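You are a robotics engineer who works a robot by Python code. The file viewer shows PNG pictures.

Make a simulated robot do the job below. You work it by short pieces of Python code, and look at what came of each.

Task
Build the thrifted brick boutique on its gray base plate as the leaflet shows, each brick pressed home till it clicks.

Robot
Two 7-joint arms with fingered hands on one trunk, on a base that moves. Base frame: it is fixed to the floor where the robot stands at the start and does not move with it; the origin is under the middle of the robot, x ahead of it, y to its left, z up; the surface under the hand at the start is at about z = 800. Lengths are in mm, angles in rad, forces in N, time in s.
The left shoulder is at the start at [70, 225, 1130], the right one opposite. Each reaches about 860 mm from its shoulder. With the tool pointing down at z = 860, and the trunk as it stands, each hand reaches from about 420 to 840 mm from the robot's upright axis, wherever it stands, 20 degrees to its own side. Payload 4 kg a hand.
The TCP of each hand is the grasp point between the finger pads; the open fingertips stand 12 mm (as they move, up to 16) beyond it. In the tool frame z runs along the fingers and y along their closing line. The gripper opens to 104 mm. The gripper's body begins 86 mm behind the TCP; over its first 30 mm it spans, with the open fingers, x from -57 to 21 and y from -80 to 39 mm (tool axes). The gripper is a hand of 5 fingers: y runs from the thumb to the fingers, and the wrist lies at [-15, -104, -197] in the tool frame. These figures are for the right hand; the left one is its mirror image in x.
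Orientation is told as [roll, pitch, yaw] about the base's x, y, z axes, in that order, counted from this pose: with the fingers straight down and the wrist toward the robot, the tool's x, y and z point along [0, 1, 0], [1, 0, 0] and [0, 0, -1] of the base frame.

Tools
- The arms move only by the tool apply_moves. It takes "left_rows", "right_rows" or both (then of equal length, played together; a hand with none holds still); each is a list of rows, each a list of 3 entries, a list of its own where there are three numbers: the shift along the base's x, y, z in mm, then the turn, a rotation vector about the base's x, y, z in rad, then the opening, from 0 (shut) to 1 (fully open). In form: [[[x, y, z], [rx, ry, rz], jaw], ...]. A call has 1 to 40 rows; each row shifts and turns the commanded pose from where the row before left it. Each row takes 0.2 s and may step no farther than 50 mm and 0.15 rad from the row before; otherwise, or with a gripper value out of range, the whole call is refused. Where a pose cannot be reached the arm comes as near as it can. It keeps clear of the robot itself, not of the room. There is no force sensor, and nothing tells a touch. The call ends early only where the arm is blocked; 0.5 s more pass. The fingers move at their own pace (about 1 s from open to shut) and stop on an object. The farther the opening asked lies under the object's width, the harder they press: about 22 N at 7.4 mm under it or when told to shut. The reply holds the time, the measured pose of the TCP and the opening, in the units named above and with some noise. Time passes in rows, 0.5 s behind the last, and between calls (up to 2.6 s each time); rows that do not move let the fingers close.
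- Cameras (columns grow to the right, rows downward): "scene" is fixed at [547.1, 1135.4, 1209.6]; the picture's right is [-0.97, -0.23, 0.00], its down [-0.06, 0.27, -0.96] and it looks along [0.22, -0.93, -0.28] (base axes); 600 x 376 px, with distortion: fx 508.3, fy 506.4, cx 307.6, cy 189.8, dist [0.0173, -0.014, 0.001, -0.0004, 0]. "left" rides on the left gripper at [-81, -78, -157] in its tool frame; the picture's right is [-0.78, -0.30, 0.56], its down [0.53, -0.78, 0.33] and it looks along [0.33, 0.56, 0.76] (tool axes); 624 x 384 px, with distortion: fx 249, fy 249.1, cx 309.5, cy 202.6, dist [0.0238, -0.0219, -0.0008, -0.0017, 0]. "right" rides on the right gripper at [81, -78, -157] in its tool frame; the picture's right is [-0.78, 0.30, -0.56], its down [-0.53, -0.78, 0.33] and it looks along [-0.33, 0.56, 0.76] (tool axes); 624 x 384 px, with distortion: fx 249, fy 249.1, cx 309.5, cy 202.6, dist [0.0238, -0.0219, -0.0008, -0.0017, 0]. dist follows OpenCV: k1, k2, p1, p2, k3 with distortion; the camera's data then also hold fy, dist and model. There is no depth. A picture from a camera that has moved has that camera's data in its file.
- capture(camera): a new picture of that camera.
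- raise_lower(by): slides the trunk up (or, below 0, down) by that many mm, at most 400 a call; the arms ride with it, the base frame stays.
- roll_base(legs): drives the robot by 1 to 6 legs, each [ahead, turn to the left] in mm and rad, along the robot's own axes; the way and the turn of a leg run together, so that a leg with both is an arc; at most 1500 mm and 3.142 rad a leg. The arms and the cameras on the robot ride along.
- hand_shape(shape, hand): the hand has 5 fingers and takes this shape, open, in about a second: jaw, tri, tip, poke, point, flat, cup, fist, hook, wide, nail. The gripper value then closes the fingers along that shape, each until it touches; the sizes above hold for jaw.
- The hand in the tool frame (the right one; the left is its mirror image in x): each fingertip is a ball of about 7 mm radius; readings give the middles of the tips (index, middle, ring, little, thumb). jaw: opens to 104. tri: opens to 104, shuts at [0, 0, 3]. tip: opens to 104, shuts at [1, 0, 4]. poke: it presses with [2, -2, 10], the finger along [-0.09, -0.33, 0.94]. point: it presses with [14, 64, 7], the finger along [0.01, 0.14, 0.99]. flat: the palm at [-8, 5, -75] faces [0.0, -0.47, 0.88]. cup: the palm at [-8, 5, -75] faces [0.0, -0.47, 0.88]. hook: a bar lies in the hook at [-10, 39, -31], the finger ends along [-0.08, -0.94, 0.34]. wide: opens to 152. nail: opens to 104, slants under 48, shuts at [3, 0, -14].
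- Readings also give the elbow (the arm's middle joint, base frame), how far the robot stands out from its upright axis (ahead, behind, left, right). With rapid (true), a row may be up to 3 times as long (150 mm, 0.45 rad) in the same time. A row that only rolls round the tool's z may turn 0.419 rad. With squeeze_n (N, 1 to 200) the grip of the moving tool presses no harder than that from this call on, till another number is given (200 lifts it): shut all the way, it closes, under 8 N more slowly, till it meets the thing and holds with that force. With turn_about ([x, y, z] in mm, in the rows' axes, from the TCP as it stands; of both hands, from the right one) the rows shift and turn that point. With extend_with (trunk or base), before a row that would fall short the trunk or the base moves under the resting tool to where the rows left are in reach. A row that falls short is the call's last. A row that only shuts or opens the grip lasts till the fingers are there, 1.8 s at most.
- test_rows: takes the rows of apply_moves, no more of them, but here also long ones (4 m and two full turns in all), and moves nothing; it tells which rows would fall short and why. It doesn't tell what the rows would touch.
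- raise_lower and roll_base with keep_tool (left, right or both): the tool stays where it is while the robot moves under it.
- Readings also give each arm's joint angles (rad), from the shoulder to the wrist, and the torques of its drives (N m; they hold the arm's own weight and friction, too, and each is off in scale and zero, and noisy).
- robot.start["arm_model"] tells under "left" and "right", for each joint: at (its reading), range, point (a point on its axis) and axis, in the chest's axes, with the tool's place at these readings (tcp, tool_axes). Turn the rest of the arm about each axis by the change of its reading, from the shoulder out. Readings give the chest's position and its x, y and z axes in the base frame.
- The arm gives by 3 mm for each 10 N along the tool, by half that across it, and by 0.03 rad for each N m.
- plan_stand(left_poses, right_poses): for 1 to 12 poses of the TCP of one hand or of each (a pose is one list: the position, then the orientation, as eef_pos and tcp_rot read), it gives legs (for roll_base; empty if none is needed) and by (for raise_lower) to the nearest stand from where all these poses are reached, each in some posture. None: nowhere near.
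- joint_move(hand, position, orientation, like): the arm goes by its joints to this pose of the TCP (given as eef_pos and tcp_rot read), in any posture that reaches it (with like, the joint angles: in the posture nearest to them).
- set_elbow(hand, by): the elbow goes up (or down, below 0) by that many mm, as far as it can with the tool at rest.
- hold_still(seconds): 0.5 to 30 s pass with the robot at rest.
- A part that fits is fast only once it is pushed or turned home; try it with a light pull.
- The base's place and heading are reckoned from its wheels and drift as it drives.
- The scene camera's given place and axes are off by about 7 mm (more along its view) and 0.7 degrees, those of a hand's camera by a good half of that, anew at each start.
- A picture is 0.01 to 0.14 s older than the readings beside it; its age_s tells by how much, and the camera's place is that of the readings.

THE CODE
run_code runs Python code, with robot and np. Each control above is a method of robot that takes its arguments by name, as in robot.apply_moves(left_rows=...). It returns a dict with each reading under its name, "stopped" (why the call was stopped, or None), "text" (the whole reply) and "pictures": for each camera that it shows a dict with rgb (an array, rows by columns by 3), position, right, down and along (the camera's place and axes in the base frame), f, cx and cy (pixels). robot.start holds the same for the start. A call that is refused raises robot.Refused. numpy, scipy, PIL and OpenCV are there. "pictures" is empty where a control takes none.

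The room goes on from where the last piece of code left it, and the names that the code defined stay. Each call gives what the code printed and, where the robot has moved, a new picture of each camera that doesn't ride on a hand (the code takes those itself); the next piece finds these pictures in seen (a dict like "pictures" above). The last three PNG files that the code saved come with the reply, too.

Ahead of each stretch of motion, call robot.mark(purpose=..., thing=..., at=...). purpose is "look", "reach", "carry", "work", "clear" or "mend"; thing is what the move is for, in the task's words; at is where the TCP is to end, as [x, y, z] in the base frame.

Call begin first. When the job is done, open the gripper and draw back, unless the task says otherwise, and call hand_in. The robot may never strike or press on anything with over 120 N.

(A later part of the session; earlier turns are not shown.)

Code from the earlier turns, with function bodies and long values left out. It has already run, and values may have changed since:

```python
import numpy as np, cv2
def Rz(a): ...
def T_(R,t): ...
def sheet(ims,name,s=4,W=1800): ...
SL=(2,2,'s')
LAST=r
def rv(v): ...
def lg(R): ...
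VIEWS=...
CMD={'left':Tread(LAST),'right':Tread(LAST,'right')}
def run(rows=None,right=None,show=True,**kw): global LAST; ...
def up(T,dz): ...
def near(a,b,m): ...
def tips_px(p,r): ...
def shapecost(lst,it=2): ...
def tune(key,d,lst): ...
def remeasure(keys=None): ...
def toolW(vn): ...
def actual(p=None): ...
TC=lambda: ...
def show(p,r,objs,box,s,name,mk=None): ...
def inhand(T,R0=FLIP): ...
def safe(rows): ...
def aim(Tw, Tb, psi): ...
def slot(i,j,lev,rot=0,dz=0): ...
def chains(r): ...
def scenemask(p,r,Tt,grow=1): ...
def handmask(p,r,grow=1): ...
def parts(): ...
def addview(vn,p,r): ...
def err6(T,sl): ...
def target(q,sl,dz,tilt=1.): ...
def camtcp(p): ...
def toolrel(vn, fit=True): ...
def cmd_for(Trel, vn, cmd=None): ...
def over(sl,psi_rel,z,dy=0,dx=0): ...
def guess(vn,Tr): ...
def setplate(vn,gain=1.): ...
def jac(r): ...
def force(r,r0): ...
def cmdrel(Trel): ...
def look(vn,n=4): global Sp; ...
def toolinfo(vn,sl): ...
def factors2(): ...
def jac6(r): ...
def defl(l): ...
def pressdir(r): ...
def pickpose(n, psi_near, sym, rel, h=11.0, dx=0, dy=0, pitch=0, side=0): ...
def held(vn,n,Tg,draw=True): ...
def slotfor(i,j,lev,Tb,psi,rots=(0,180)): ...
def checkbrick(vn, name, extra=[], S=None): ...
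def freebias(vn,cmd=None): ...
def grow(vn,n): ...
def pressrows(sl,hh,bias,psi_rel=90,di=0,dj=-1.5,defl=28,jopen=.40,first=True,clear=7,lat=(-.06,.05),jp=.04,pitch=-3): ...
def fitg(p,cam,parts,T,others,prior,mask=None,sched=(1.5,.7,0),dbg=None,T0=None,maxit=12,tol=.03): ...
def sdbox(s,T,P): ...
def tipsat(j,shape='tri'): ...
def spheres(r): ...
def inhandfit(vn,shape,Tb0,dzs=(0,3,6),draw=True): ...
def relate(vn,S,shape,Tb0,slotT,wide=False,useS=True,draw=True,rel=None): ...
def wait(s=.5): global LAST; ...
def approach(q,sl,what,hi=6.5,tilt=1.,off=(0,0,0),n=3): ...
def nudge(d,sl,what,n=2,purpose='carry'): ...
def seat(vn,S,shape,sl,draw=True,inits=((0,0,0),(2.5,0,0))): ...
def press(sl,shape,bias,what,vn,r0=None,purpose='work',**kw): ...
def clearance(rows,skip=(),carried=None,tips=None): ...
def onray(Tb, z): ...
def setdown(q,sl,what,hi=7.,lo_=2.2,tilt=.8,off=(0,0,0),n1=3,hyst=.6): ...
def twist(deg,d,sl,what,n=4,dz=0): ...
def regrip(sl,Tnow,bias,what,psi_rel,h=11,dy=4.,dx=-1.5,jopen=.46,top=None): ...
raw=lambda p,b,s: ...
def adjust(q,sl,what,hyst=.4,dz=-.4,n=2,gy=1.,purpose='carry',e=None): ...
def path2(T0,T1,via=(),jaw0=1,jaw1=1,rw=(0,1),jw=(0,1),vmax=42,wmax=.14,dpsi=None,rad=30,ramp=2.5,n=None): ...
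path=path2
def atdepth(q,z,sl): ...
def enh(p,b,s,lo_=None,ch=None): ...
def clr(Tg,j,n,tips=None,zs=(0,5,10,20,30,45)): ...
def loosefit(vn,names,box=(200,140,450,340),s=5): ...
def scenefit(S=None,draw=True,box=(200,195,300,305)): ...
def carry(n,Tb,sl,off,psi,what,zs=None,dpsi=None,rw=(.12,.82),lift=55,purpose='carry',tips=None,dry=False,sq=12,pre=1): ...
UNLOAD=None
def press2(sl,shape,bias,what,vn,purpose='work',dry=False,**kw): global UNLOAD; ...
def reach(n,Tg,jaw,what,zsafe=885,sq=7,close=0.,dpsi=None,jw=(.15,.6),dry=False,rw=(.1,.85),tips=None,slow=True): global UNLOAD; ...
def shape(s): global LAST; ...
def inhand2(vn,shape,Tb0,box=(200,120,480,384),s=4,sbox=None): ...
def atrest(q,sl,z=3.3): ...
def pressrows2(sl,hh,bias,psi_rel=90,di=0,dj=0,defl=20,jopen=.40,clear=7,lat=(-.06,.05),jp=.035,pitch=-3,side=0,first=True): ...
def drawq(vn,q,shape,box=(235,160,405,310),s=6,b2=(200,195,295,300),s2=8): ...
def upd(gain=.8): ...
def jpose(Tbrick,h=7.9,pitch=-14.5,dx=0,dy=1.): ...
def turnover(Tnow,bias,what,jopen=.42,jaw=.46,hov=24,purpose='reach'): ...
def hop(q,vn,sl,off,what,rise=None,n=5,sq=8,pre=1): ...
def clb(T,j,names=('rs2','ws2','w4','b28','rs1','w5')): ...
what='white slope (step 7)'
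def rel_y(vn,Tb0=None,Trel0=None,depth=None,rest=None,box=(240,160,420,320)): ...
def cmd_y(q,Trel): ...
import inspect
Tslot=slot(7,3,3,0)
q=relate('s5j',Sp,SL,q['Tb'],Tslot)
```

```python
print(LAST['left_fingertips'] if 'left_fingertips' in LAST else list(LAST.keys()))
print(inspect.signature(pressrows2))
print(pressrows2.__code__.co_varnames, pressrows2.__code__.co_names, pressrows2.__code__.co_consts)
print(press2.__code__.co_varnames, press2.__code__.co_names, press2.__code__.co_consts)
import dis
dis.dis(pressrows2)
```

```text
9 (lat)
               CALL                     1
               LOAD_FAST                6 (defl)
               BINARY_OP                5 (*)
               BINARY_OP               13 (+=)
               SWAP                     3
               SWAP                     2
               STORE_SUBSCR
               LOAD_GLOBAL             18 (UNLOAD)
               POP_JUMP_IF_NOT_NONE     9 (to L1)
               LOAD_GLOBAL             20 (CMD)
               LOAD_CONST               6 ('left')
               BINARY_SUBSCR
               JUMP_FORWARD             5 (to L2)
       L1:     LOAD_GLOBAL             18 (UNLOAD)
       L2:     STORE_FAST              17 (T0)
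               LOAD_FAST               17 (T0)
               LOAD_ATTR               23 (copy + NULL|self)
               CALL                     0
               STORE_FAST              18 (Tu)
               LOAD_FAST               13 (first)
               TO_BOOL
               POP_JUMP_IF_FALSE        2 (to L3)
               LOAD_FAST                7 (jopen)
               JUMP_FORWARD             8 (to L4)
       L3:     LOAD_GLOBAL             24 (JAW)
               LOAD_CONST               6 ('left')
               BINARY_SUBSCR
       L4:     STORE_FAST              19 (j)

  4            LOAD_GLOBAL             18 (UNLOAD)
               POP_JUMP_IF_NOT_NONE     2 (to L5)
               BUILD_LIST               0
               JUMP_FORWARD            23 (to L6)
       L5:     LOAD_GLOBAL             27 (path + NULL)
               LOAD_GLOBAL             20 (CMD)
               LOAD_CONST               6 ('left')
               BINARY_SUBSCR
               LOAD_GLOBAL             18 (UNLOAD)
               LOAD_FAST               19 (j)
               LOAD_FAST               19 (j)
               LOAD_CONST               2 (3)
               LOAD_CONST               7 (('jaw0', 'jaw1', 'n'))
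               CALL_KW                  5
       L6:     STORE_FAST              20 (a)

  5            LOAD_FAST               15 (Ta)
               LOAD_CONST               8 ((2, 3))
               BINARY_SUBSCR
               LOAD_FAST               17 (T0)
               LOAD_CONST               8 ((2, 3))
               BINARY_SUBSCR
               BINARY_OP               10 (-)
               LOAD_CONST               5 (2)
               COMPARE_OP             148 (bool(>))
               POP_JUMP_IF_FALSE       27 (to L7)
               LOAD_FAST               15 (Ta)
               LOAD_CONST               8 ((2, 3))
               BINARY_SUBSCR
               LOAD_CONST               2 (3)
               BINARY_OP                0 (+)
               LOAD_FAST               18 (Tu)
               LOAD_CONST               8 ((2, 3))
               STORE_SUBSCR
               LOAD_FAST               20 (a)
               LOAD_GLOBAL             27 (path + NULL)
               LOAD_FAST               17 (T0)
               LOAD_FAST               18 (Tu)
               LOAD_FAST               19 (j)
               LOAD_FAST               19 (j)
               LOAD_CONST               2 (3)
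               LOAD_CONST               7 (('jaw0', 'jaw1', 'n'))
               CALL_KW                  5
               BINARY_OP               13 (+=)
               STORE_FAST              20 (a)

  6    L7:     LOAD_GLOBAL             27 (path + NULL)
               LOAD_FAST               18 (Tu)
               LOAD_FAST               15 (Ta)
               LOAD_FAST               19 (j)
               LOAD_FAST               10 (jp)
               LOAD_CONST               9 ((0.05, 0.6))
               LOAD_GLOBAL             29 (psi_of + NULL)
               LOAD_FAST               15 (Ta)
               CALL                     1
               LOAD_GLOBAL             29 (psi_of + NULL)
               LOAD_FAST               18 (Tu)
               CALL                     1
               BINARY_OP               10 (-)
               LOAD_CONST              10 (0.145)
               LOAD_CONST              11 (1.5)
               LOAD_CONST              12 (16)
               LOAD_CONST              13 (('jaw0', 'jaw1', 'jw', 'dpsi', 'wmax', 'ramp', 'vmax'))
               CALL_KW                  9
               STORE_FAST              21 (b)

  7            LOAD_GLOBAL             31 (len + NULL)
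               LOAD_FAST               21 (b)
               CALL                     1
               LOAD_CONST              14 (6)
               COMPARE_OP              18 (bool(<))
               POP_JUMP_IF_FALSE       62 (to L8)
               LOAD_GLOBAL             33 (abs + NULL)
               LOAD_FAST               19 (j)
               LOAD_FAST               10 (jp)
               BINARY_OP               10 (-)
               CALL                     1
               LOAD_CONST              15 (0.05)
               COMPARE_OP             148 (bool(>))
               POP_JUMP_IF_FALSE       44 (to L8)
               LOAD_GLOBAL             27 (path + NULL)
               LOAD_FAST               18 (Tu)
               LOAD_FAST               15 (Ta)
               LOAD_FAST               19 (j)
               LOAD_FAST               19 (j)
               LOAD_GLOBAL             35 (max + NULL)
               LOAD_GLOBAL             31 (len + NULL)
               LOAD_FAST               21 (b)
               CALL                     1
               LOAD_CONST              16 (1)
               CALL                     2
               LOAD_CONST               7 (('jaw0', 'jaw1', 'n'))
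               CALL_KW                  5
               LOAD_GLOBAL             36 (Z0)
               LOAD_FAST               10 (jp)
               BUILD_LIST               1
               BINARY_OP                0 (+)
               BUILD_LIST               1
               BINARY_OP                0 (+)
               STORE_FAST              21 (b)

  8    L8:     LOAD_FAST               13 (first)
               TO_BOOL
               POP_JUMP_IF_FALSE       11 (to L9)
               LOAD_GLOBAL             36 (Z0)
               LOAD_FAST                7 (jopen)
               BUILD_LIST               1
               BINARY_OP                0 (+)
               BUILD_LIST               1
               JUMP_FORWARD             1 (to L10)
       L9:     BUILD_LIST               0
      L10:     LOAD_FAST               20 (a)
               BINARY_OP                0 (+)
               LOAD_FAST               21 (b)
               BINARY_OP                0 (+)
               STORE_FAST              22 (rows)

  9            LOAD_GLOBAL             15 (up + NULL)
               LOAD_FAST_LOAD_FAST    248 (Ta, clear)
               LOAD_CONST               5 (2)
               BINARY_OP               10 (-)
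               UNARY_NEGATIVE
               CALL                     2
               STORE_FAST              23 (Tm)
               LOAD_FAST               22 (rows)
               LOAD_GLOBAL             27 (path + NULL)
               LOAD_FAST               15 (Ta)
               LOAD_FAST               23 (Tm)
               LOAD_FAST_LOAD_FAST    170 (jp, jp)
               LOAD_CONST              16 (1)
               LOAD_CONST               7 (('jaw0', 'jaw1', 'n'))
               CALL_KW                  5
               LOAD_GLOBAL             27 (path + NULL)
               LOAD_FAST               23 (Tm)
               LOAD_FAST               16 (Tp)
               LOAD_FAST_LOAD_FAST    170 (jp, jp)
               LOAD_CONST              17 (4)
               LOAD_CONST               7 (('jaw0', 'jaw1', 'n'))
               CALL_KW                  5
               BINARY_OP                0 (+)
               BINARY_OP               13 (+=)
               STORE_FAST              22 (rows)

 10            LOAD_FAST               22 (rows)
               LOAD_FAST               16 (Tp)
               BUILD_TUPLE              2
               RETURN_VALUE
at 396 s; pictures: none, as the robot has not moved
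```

```python
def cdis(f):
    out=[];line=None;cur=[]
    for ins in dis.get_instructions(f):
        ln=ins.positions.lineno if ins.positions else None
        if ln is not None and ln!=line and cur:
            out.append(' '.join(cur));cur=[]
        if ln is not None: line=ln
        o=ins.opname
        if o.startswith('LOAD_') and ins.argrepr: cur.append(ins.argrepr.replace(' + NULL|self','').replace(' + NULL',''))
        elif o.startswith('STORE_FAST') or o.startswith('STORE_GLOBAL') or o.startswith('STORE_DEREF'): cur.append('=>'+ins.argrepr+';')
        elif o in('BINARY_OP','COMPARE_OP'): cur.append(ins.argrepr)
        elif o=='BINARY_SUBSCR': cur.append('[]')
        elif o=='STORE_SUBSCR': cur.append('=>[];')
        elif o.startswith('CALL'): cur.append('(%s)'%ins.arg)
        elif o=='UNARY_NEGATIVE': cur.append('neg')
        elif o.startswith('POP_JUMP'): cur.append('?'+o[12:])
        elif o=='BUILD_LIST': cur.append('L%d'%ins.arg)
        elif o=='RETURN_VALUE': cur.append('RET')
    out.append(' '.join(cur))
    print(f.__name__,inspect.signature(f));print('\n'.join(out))
print(LAST['left_fingertips'])
cdis(pressrows2);cdis(press2);cdis(adjust);cdis(setdown)
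```

```text
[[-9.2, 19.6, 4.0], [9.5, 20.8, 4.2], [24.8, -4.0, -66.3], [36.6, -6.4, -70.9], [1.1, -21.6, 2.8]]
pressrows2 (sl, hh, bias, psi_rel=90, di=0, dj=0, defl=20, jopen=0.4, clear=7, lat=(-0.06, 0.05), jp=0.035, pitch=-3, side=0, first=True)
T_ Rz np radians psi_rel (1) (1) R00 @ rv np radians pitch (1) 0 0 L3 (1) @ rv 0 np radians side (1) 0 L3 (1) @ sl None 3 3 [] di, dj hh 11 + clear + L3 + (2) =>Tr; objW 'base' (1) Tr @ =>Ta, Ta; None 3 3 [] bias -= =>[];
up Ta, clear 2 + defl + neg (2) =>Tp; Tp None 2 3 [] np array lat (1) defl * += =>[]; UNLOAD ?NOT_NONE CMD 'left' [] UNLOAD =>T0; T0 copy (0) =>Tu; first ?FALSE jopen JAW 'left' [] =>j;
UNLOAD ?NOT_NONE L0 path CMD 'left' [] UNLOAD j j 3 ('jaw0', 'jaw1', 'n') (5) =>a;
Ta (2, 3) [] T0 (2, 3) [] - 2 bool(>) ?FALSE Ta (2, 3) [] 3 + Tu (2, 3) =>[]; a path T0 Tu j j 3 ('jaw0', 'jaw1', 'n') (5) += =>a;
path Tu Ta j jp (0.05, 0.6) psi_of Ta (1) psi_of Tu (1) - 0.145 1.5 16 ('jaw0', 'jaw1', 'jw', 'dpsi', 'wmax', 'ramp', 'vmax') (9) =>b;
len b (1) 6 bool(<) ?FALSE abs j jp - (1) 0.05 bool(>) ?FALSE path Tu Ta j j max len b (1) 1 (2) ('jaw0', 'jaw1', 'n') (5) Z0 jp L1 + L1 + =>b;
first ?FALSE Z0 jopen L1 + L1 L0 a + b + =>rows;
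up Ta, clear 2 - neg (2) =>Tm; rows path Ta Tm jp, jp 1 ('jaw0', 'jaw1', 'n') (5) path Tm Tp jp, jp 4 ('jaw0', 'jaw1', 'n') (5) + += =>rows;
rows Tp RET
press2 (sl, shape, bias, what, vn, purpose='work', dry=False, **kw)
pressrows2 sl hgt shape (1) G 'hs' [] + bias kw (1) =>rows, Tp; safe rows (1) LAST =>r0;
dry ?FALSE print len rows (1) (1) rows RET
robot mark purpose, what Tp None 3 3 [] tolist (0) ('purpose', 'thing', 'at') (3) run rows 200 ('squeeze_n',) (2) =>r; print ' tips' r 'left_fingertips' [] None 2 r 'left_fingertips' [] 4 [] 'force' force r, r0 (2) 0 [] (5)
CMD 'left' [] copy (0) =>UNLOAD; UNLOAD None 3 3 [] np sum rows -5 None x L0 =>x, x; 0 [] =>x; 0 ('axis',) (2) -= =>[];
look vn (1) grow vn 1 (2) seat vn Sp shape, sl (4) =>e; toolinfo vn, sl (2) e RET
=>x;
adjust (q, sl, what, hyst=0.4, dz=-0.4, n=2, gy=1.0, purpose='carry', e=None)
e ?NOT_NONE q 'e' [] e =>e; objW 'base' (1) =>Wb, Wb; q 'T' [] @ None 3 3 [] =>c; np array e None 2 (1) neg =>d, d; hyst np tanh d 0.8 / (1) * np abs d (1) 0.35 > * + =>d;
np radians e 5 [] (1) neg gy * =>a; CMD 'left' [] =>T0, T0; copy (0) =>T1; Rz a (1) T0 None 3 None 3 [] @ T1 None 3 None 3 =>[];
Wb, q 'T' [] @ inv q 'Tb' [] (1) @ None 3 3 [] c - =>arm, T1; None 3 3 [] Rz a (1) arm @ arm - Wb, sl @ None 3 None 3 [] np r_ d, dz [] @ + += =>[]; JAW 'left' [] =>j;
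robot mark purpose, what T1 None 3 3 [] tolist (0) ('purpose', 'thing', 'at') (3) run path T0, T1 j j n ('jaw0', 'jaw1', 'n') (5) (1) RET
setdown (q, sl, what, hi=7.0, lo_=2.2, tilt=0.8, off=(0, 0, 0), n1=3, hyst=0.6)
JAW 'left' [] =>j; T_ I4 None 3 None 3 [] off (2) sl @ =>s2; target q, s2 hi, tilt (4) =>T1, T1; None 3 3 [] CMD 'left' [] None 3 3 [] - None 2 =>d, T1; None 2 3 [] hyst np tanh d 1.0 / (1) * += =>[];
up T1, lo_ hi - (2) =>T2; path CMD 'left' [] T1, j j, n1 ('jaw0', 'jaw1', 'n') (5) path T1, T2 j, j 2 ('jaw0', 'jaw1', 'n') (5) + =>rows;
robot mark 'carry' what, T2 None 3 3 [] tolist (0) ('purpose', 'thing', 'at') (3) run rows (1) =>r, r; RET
at 396 s; pictures: none, as the robot has not moved
```

```python
robot.mark(purpose='clear',thing=what,at=(CMD['left'][:3,3]+[0,0,1.5]).tolist())
r=run([[[0,0,1.0],[0,0,0],0.30],[[0,0,0.8],[0,0,0],0.42],[[0,0,0],[0,0,0],0.42]])
print(r['left_fingertips'])
look('s5k')
q=relate('s5k',Sp,SL,q['Tb'],Tslot)
toolinfo('s5k',Tslot)
_=atrest(q,Tslot,3.4)
```

```text
t 398.0 stopped None tcp [865.2 321.4 876. ] psi 12.1 err [ 3.82  1.25 -0.39  0.15 -0.12  0.45] w 43.5 trunk 1130.3
[[-9.2, 29.4, 4.3], [8.4, 28.8, 4.5], [25.1, -6.5, -56.5], [37.0, -7.9, -62.3], [1.2, -30.7, 3.3]]
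 hand cam: [-0.4   0.85  3.45 -2.85  0.89  0.41] cost 0.36 structure cost 0.35 it 1
 scene   : [-0.29  0.31  3.85 -3.7   0.91  0.55] cost 0.96 n 296
 fused   : [-0.18  0.52  3.81 -2.99  0.92  0.44] sd [0.23 0.33 0.36] | in hand [-2.77 -3.06  6.87] | plate [ 1.39  1.38 -0.47 -0.07]
 tool [-2.82  1.63 11.3 ] minus cmd [ 1.77  3.6  -0.05]
 at rest height [-0.43  0.86  3.4  -2.99  0.92  0.44] in hand [-2.54 -2.84  7.37]
at 398 s; pictures: scene, fit.png
```

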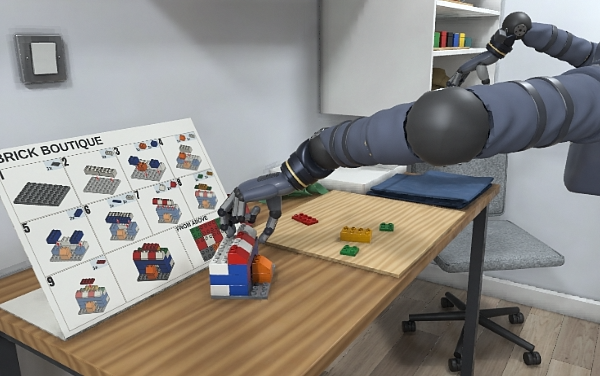

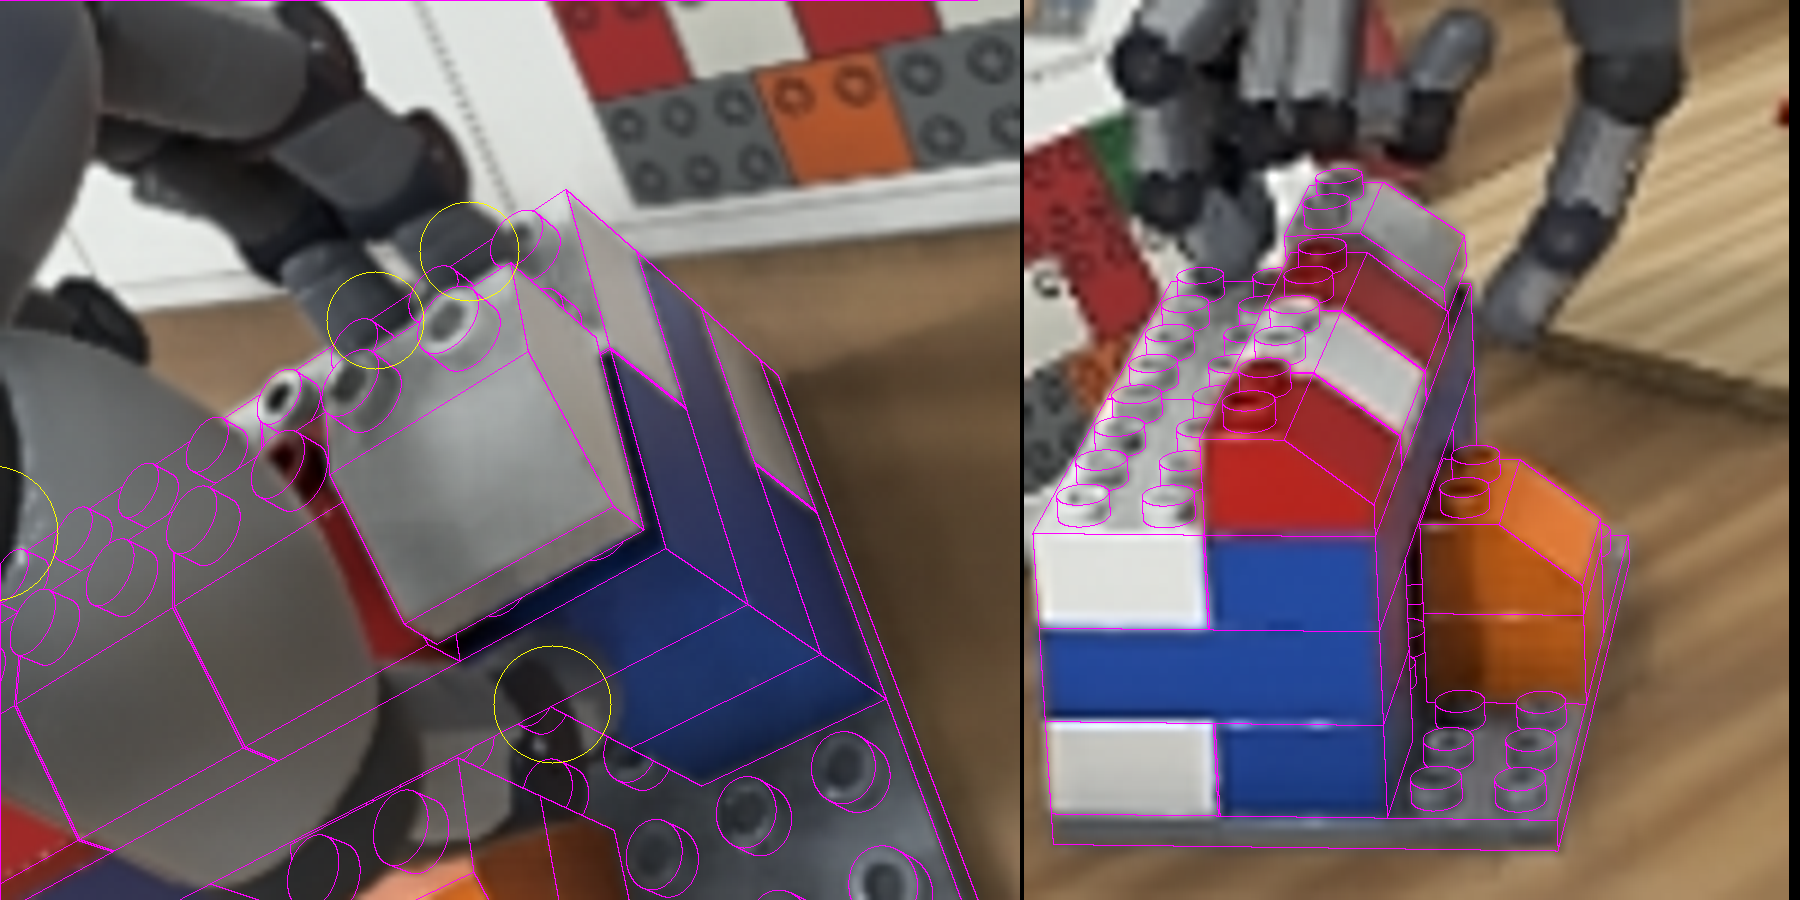

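```python
e=press2(Tslot,SL,np.array([1.9,2.9,1.2]),what,'s5l',psi_rel=90,di=-.5,dj=-2.2,defl=21,pitch=-10,jp=.03,jopen=.42,first=False)
```

```text
t 402.6 stopped None tcp [861.3 319.7 895.4] psi 12.3 err [ 4.61  0.83 20.1   0.05 -1.89  0.78] w 4.1 trunk 1129.3
 tips [[-8.3, 3.9, 1.4], [9.1, 7.9, 2.9]] [0.4, -9.7, 3.3] force [-0.65  5.11 28.15]
 seat (hand cam): z 7.53 tilt 9.0 5.3 corners [ 6.5  11.42  3.63  8.55] cost 0.66 n 1146 structure 0.47 plate [ 1.38 -0.3   0.67 -0.18]
 seat (scene)   : z 0.37 tilt 10.0 5.6 n 141
 tool [-3.02 -2.96 30.98] minus cmd [ 1.92  4.17 20.71]
at 403 s; pictures: scene, fit.png
```

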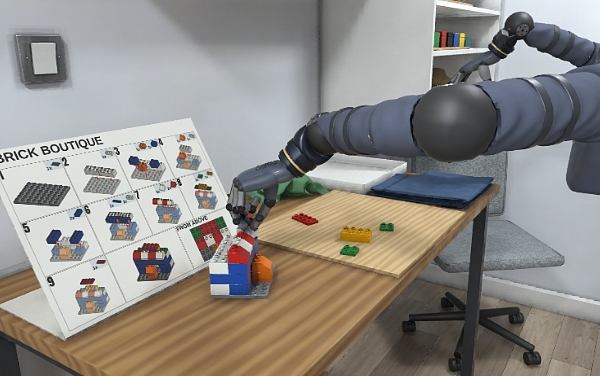

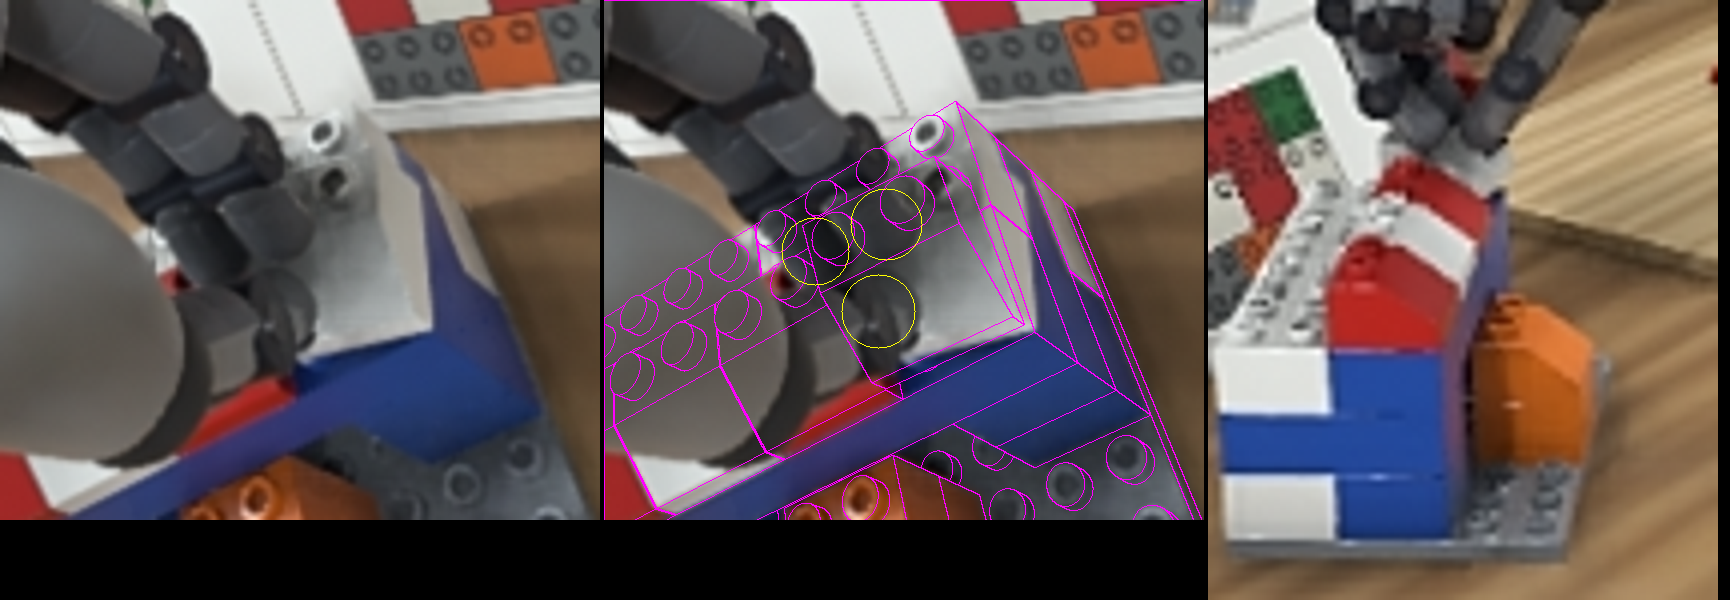

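```python
p=VIEWS['s5l']['p']
a=raw(p,(250,160,400,300),7); b=raw(Sp,(210,205,280,285),12)
sheet([a,b],'z.png',1)
```

```text
at 403 s; pictures: z.png
```

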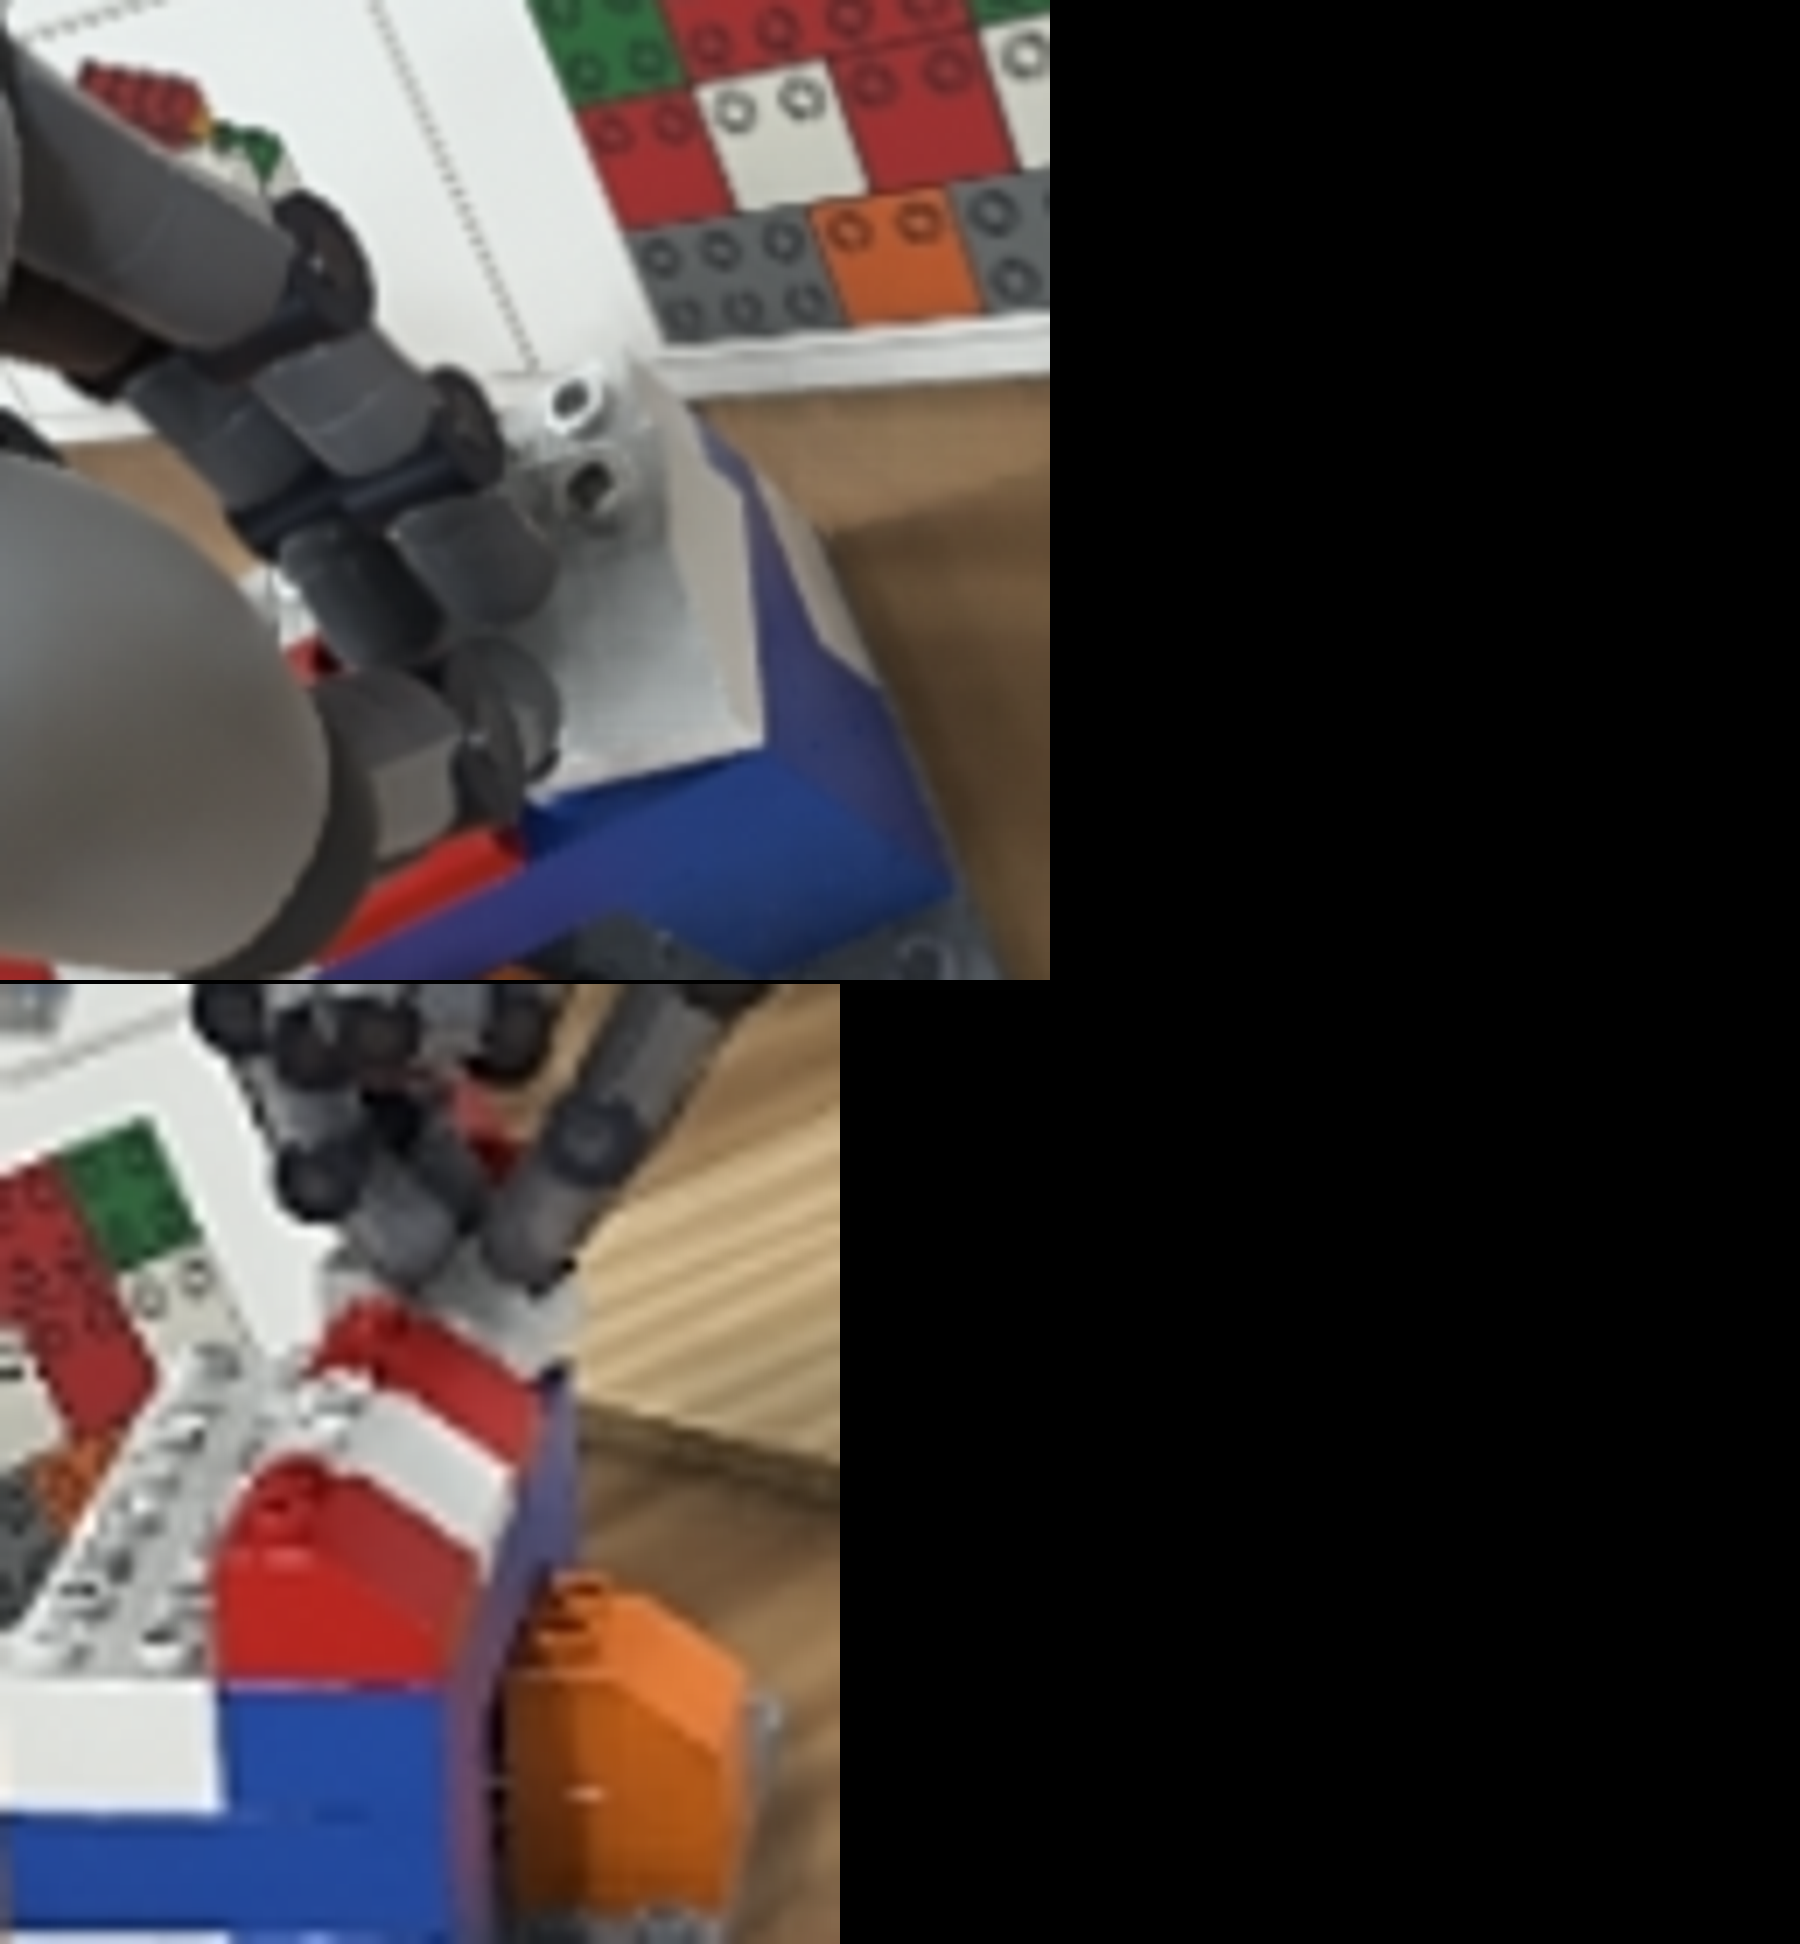

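```python
cdis(relate); cdis(fitg)
```

```text
relate (vn, S, shape, Tb0, slotT, wide=False, useS=True, draw=True, rel=None)
VIEWS vn [] =>v, v; 'p' [] =>p, v; 'mask' [] =>mk; R_ vn [] =>r; inv camW vn (1) (1) objW 'base' (1) @ =>C0; L0 (3, 3, 2.5, 0.003, 0.003, 0.02) =>prs;
rel ?NOT_NONE inv TC (0) (1) Tb0 @ C0, rel 0 [] @ =>Tc0;
fitg p 'left' parts (0) C0, shape Tc0 L1 prs, mk (1.5, 0.6) 6 0.08 ('maxit', 'tol') (10) =>ms; ms 'T' [] =>Cs; parts (0) s t L0 =>s; =>t; s Cs t @ =>st; =>s; =>t;
rel ?NOT_NONE wide ?FALSE (0, 3.5, -3) (0,) dz L0 =>dz; inv TC (0) (1) up Tb0 dz (2) @ =>ini; =>dz;
rel t L0 =>t; Cs t @ =>ini; =>t;
ini t L0 =>t; fitg p 'left' shape I4 L1 t st L0 (3, 3, 3, 0.06, 0.06, 0.05) mk, rel ?NOT_NONE (1.2, 0.6, 0) (0.6, 0) (8) =>cand; =>t;
min cand c L0 =>c; c ?TRUE c =>c; <code object <lambda> at 0x7efcde62e250, file "code53", line 22> ('key',) (2) =>mb;
fitg p 'left' parts (0) Cs shape mb 'T' [] L1 prs, mk (0,) C0 ('T0',) (9) =>ms; ms 'T' [] =>Cs;
ms MEAS vn 'base' =>[]; inv Cs (1) mb 'T' [] @ =>T1; Cs vm mb (0.1, 0.1, 0.1, 0.006, 0.006, 0.003) 0.005 ('floor', 'dfl') (3) L1 =>vs; L0 =>ims;
slotT <code object <lambda> at 0x7efcde8bff00, file "code53", line 25> =>e;
print ' hand cam:' e T1 (1) 'cost %.2f' mb 'cost' [] % 'structure cost %.2f it %d' ms 'cost' [] ms 'it' [] % (4)
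useS ?FALSE
objW 'base' (1) inv Cs (1) @ inv TC (0) (1) @ =>Tt; scenemask S, r Tt (3) =>sm; inv camW 'S0' (1) (1) objW 'base' (1) @ =>C2;
fitg S 'scene' parts (0) C2 shape C2 T1 @ L1 L0 (1.5, 3.0, 1.5, 0.001, 0.001, 0.02) sm (0.7, 0) (8) =>m2; m2 ?FALSE m2 'T' [] C2 =>C2;
m2 ?FALSE fitg S 'scene' shape I4 L1 C2 T1 @ parts (0) s t L0 =>s; =>t; s C2 t @ =>t; =>s; L0 (1, 2, 2, 0.03, 0.03, 0.02) sm (0.5, 0) (8) None =>m3;
m3 ?FALSE m3 'n' [] 120 bool(>) ?FALSE vs append C2 vm m3 (0.3, 0.3, 0.3, 0.01, 0.01, 0.01) 0.01 ('floor', 'dfl') (3) (1) print ' scene   :' e inv C2 (1) m3 'T' [] @ (1) 'cost %.2f n %d' m3 'cost' [] m3 'n' [] % (3)
'd' np zeros 6 (1) =>Z; vs C v L0 =>C; =>v; C v T1 <code object <lambda> at 0x7efcd84b8c10, file "code53", line 32> 'd' L1 False =>v; =>C; <code object <lambda> at 0x7efcde62e790, file "code53", line 32> 'd' L1 False L1 + =>FA;
solve Z FA 4 (3) =>sd; =>_; T1 ex Z 'd' [] (1) @ =>T1; TC (0) Cs @ T1 @ =>Tb;
print ' fused   :' e T1 (1) 'sd' sd 'd' [] None 3 '| in hand' Tb None 3 3 [] '| plate' lo inv objW 'base' (1) (1) camW vn (1) @ Cs @ (1) L0 (1, 1, 1, 57, 57, 57) * L0 (0, 1, 2, 5) [] (8)
draw ?FALSE
parts (0) s t L0 =>s; =>t; s Cs t @ =>t; =>s; shape Cs T1 @ L1 + =>ob; pj p Cs T1 @ None 3 3 [] (2) 0 [] astype int (1) =>c; int np clip c 0 [] 85 - 0 454 (3) (1) =>x0; int np clip c 1 [] 80 - 0 234 (3) (1) =>y0;
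ims append show p, r ob x0 y0 x0 170 + y0 150 + 6 None (6) (1)
useS ?FALSE ims append overlay S parts (0) s t L0 =>s; =>t; s C2 t @ =>t; =>s; shape C2 T1 @ L1 + (208, 205, 293, 305) 9 (4) (1)
sheet ims 'fit.png' 1 (3)
dict T1 Tb Cs e T1 (1) ('T', 'Tb', 'Cs', 'e') (4) RET
=>t; =>s;
=>dz;
=>t;
=>t;
=>c;
=>t; =>s;
=>v; =>C;
=>t; =>s;
=>t; =>s;
fitg (p, cam, parts, T, others, prior, mask=None, sched=(1.5, 0.7, 0), dbg=None, T0=None, maxit=12, tol=0.03)
T0 ?NOT_NONE T copy (0) T0 =>T0; np diag 1 np array prior float (2) 2 ** / (1) =>Pm; list dict fromkeys sched (1) (1) =>lv;
np vstack parts s t L0 =>s, t; xf t corners s (1) (2) =>t; =>s; (1) =>pts;
lv =>xb;
1.0 =>gain; None =>prev; xb lv -1 [] == =>fine;
range fine ?FALSE maxit 4 (1) =>it;
dbg ?NONE L0 None =>d_;
measure p, parts s t L0 =>s, t; s, T t @ =>t; =>s; others, T cam xb mask d_ (8) =>m;
m ?NOT_NONE
T =>Tl; m 0 [] Pm + =>A; np linalg solve A m 1 [] Pm lo inv T0 (1) T @ (1) @ - (2) =>d;
prev ?NONE
d A @ prev @ np sqrt d A @ d @ prev A @ prev @ * 1e-12 + (1) / =>c; d A @ prev @ prev A @ prev @ 1e-12 + / =>ratio;
c 0.5 bool(>) ?FALSE min gain min 2.0 1 max 1 ratio - 0.3 (2) / (2) * 4.0 (2) c -0.3 bool(>) ?FALSE max 1.0 gain 0.5 * (2) 0.8 =>gain;
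np abs pj p xf T ex d (1) @ pts (2) (2) pj p xf T pts (2) (2) - (1) max (0) =>mv; min gain max 1.0 1 xb + max mv 1e-06 (2) / (2) (2) =>gain;
d =>prev; T ex d gain * (1) @ =>T;
mv fine ?FALSE tol 0.15 bool(<) ?TRUE
dbg ?NONE dbg d_ += =>dbg;
dict T Tl m 0 [] m 1 [] m 2 [] m 3 [] m 4 [] it ('T', 'Tl', 'H', 'g', 'rms', 'n', 'cost', 'it') (8) RET
=>t; =>s;
=>t; =>s;
at 403 s; pictures: none, as the robot has not moved
```

```python
rels=[Tslot@T_(Rz(np.radians(yw))@rv([np.radians(tx),0,0]),[dx,dy,4.5]) for yw in(-10,-15) for tx in (0,-8) for dx,dy in((2,2),(4,4))]
q=relate('s5l',Sp,SL,None,Tslot,rel=rels)
```

```text
hand cam: [ 1.45  2.43  4.22  0.35 12.46 -8.95] cost 0.36 structure cost 0.45 it 1
 scene   : [ 1.34  2.47  3.65  0.04 12.17 -8.71] cost 0.88 n 182
 fused   : [ 1.26  2.59  3.93  0.22 12.63 -8.77] sd [0.21 0.33 0.61] | in hand [-3.9  -0.34 27.53] | plate [ 1.47 -0.33  0.74 -0.18]
at 403 s; pictures: fit.png
```

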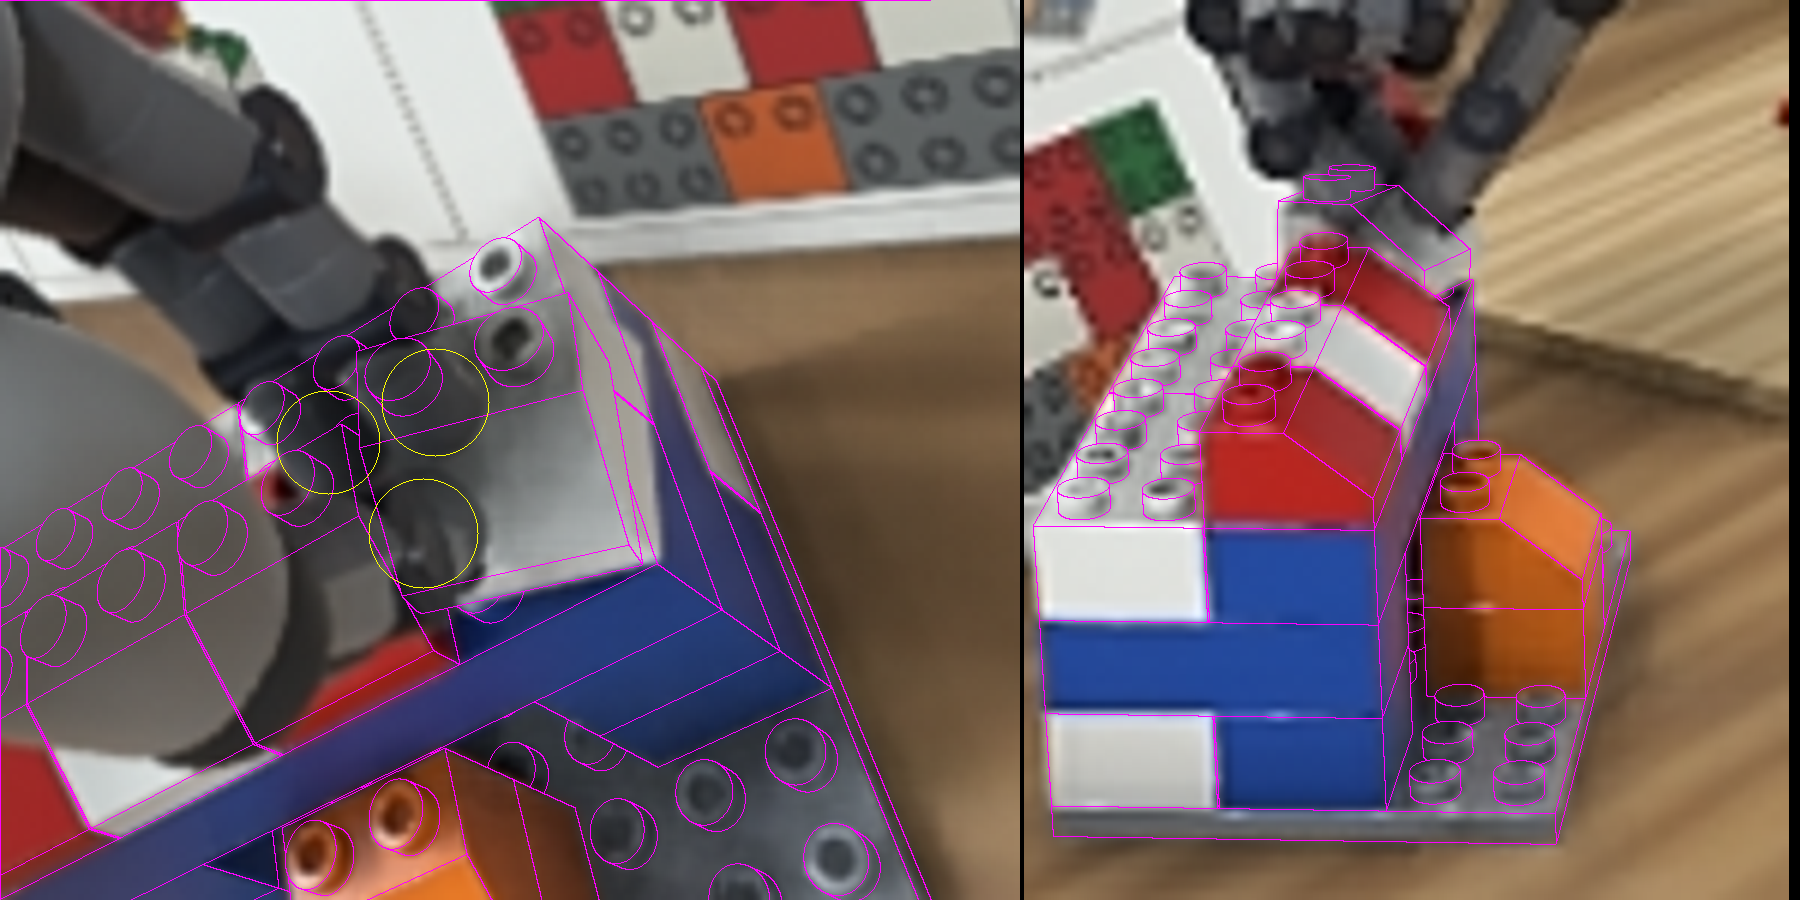

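```python
T0=CMD['left'].copy(); T1=up(UNLOAD,5)
rows=path(T0,UNLOAD,jaw0=.03,jaw1=.03,n=4)+path(UNLOAD,T1,jaw0=.03,jaw1=.03,n=1)+[[[0,0,0],[0,0,0],.47]]
robot.mark(purpose='mend',thing=what,at=T1[:3,3].tolist())
r=run(rows); UNLOAD=None
look('s5m')
rels=[Tslot@T_(Rz(np.radians(yw))@rv([0,np.radians(ty),0]),[dx,dy,4.2]) for yw in(-3,-9) for ty in (0,6,12) for dx,dy in((1,2),)]
q=relate('s5m',Sp,SL,None,Tslot,rel=rels); toolinfo('s5m',Tslot)
```

```text
t 404.7 stopped None tcp [861.1 319.6 910.8] psi 11.9 err [ 3.15  1.78  0.5   0.38 -0.18  0.5 ] w 48.2 trunk 1129.1
 hand cam: [  7.     0.08   4.34   0.63   1.82 -17.42] cost 0.50 structure cost 0.54 it 1
 scene   : [  7.03   0.09   4.74  -0.47   1.8  -17.22] cost 1.10 n 449
 fused   : [  7.08  -0.02   4.52   0.44   1.72 -17.44] sd [0.19 0.17 0.31] | in hand [-9.14 -4.11 40.81] | plate [0.98 1.39 0.55 0.58]
 tool [-1.79 -3.34 45.45] minus cmd [0.53 3.94 0.19]
at 405 s; pictures: scene, fit.png
```

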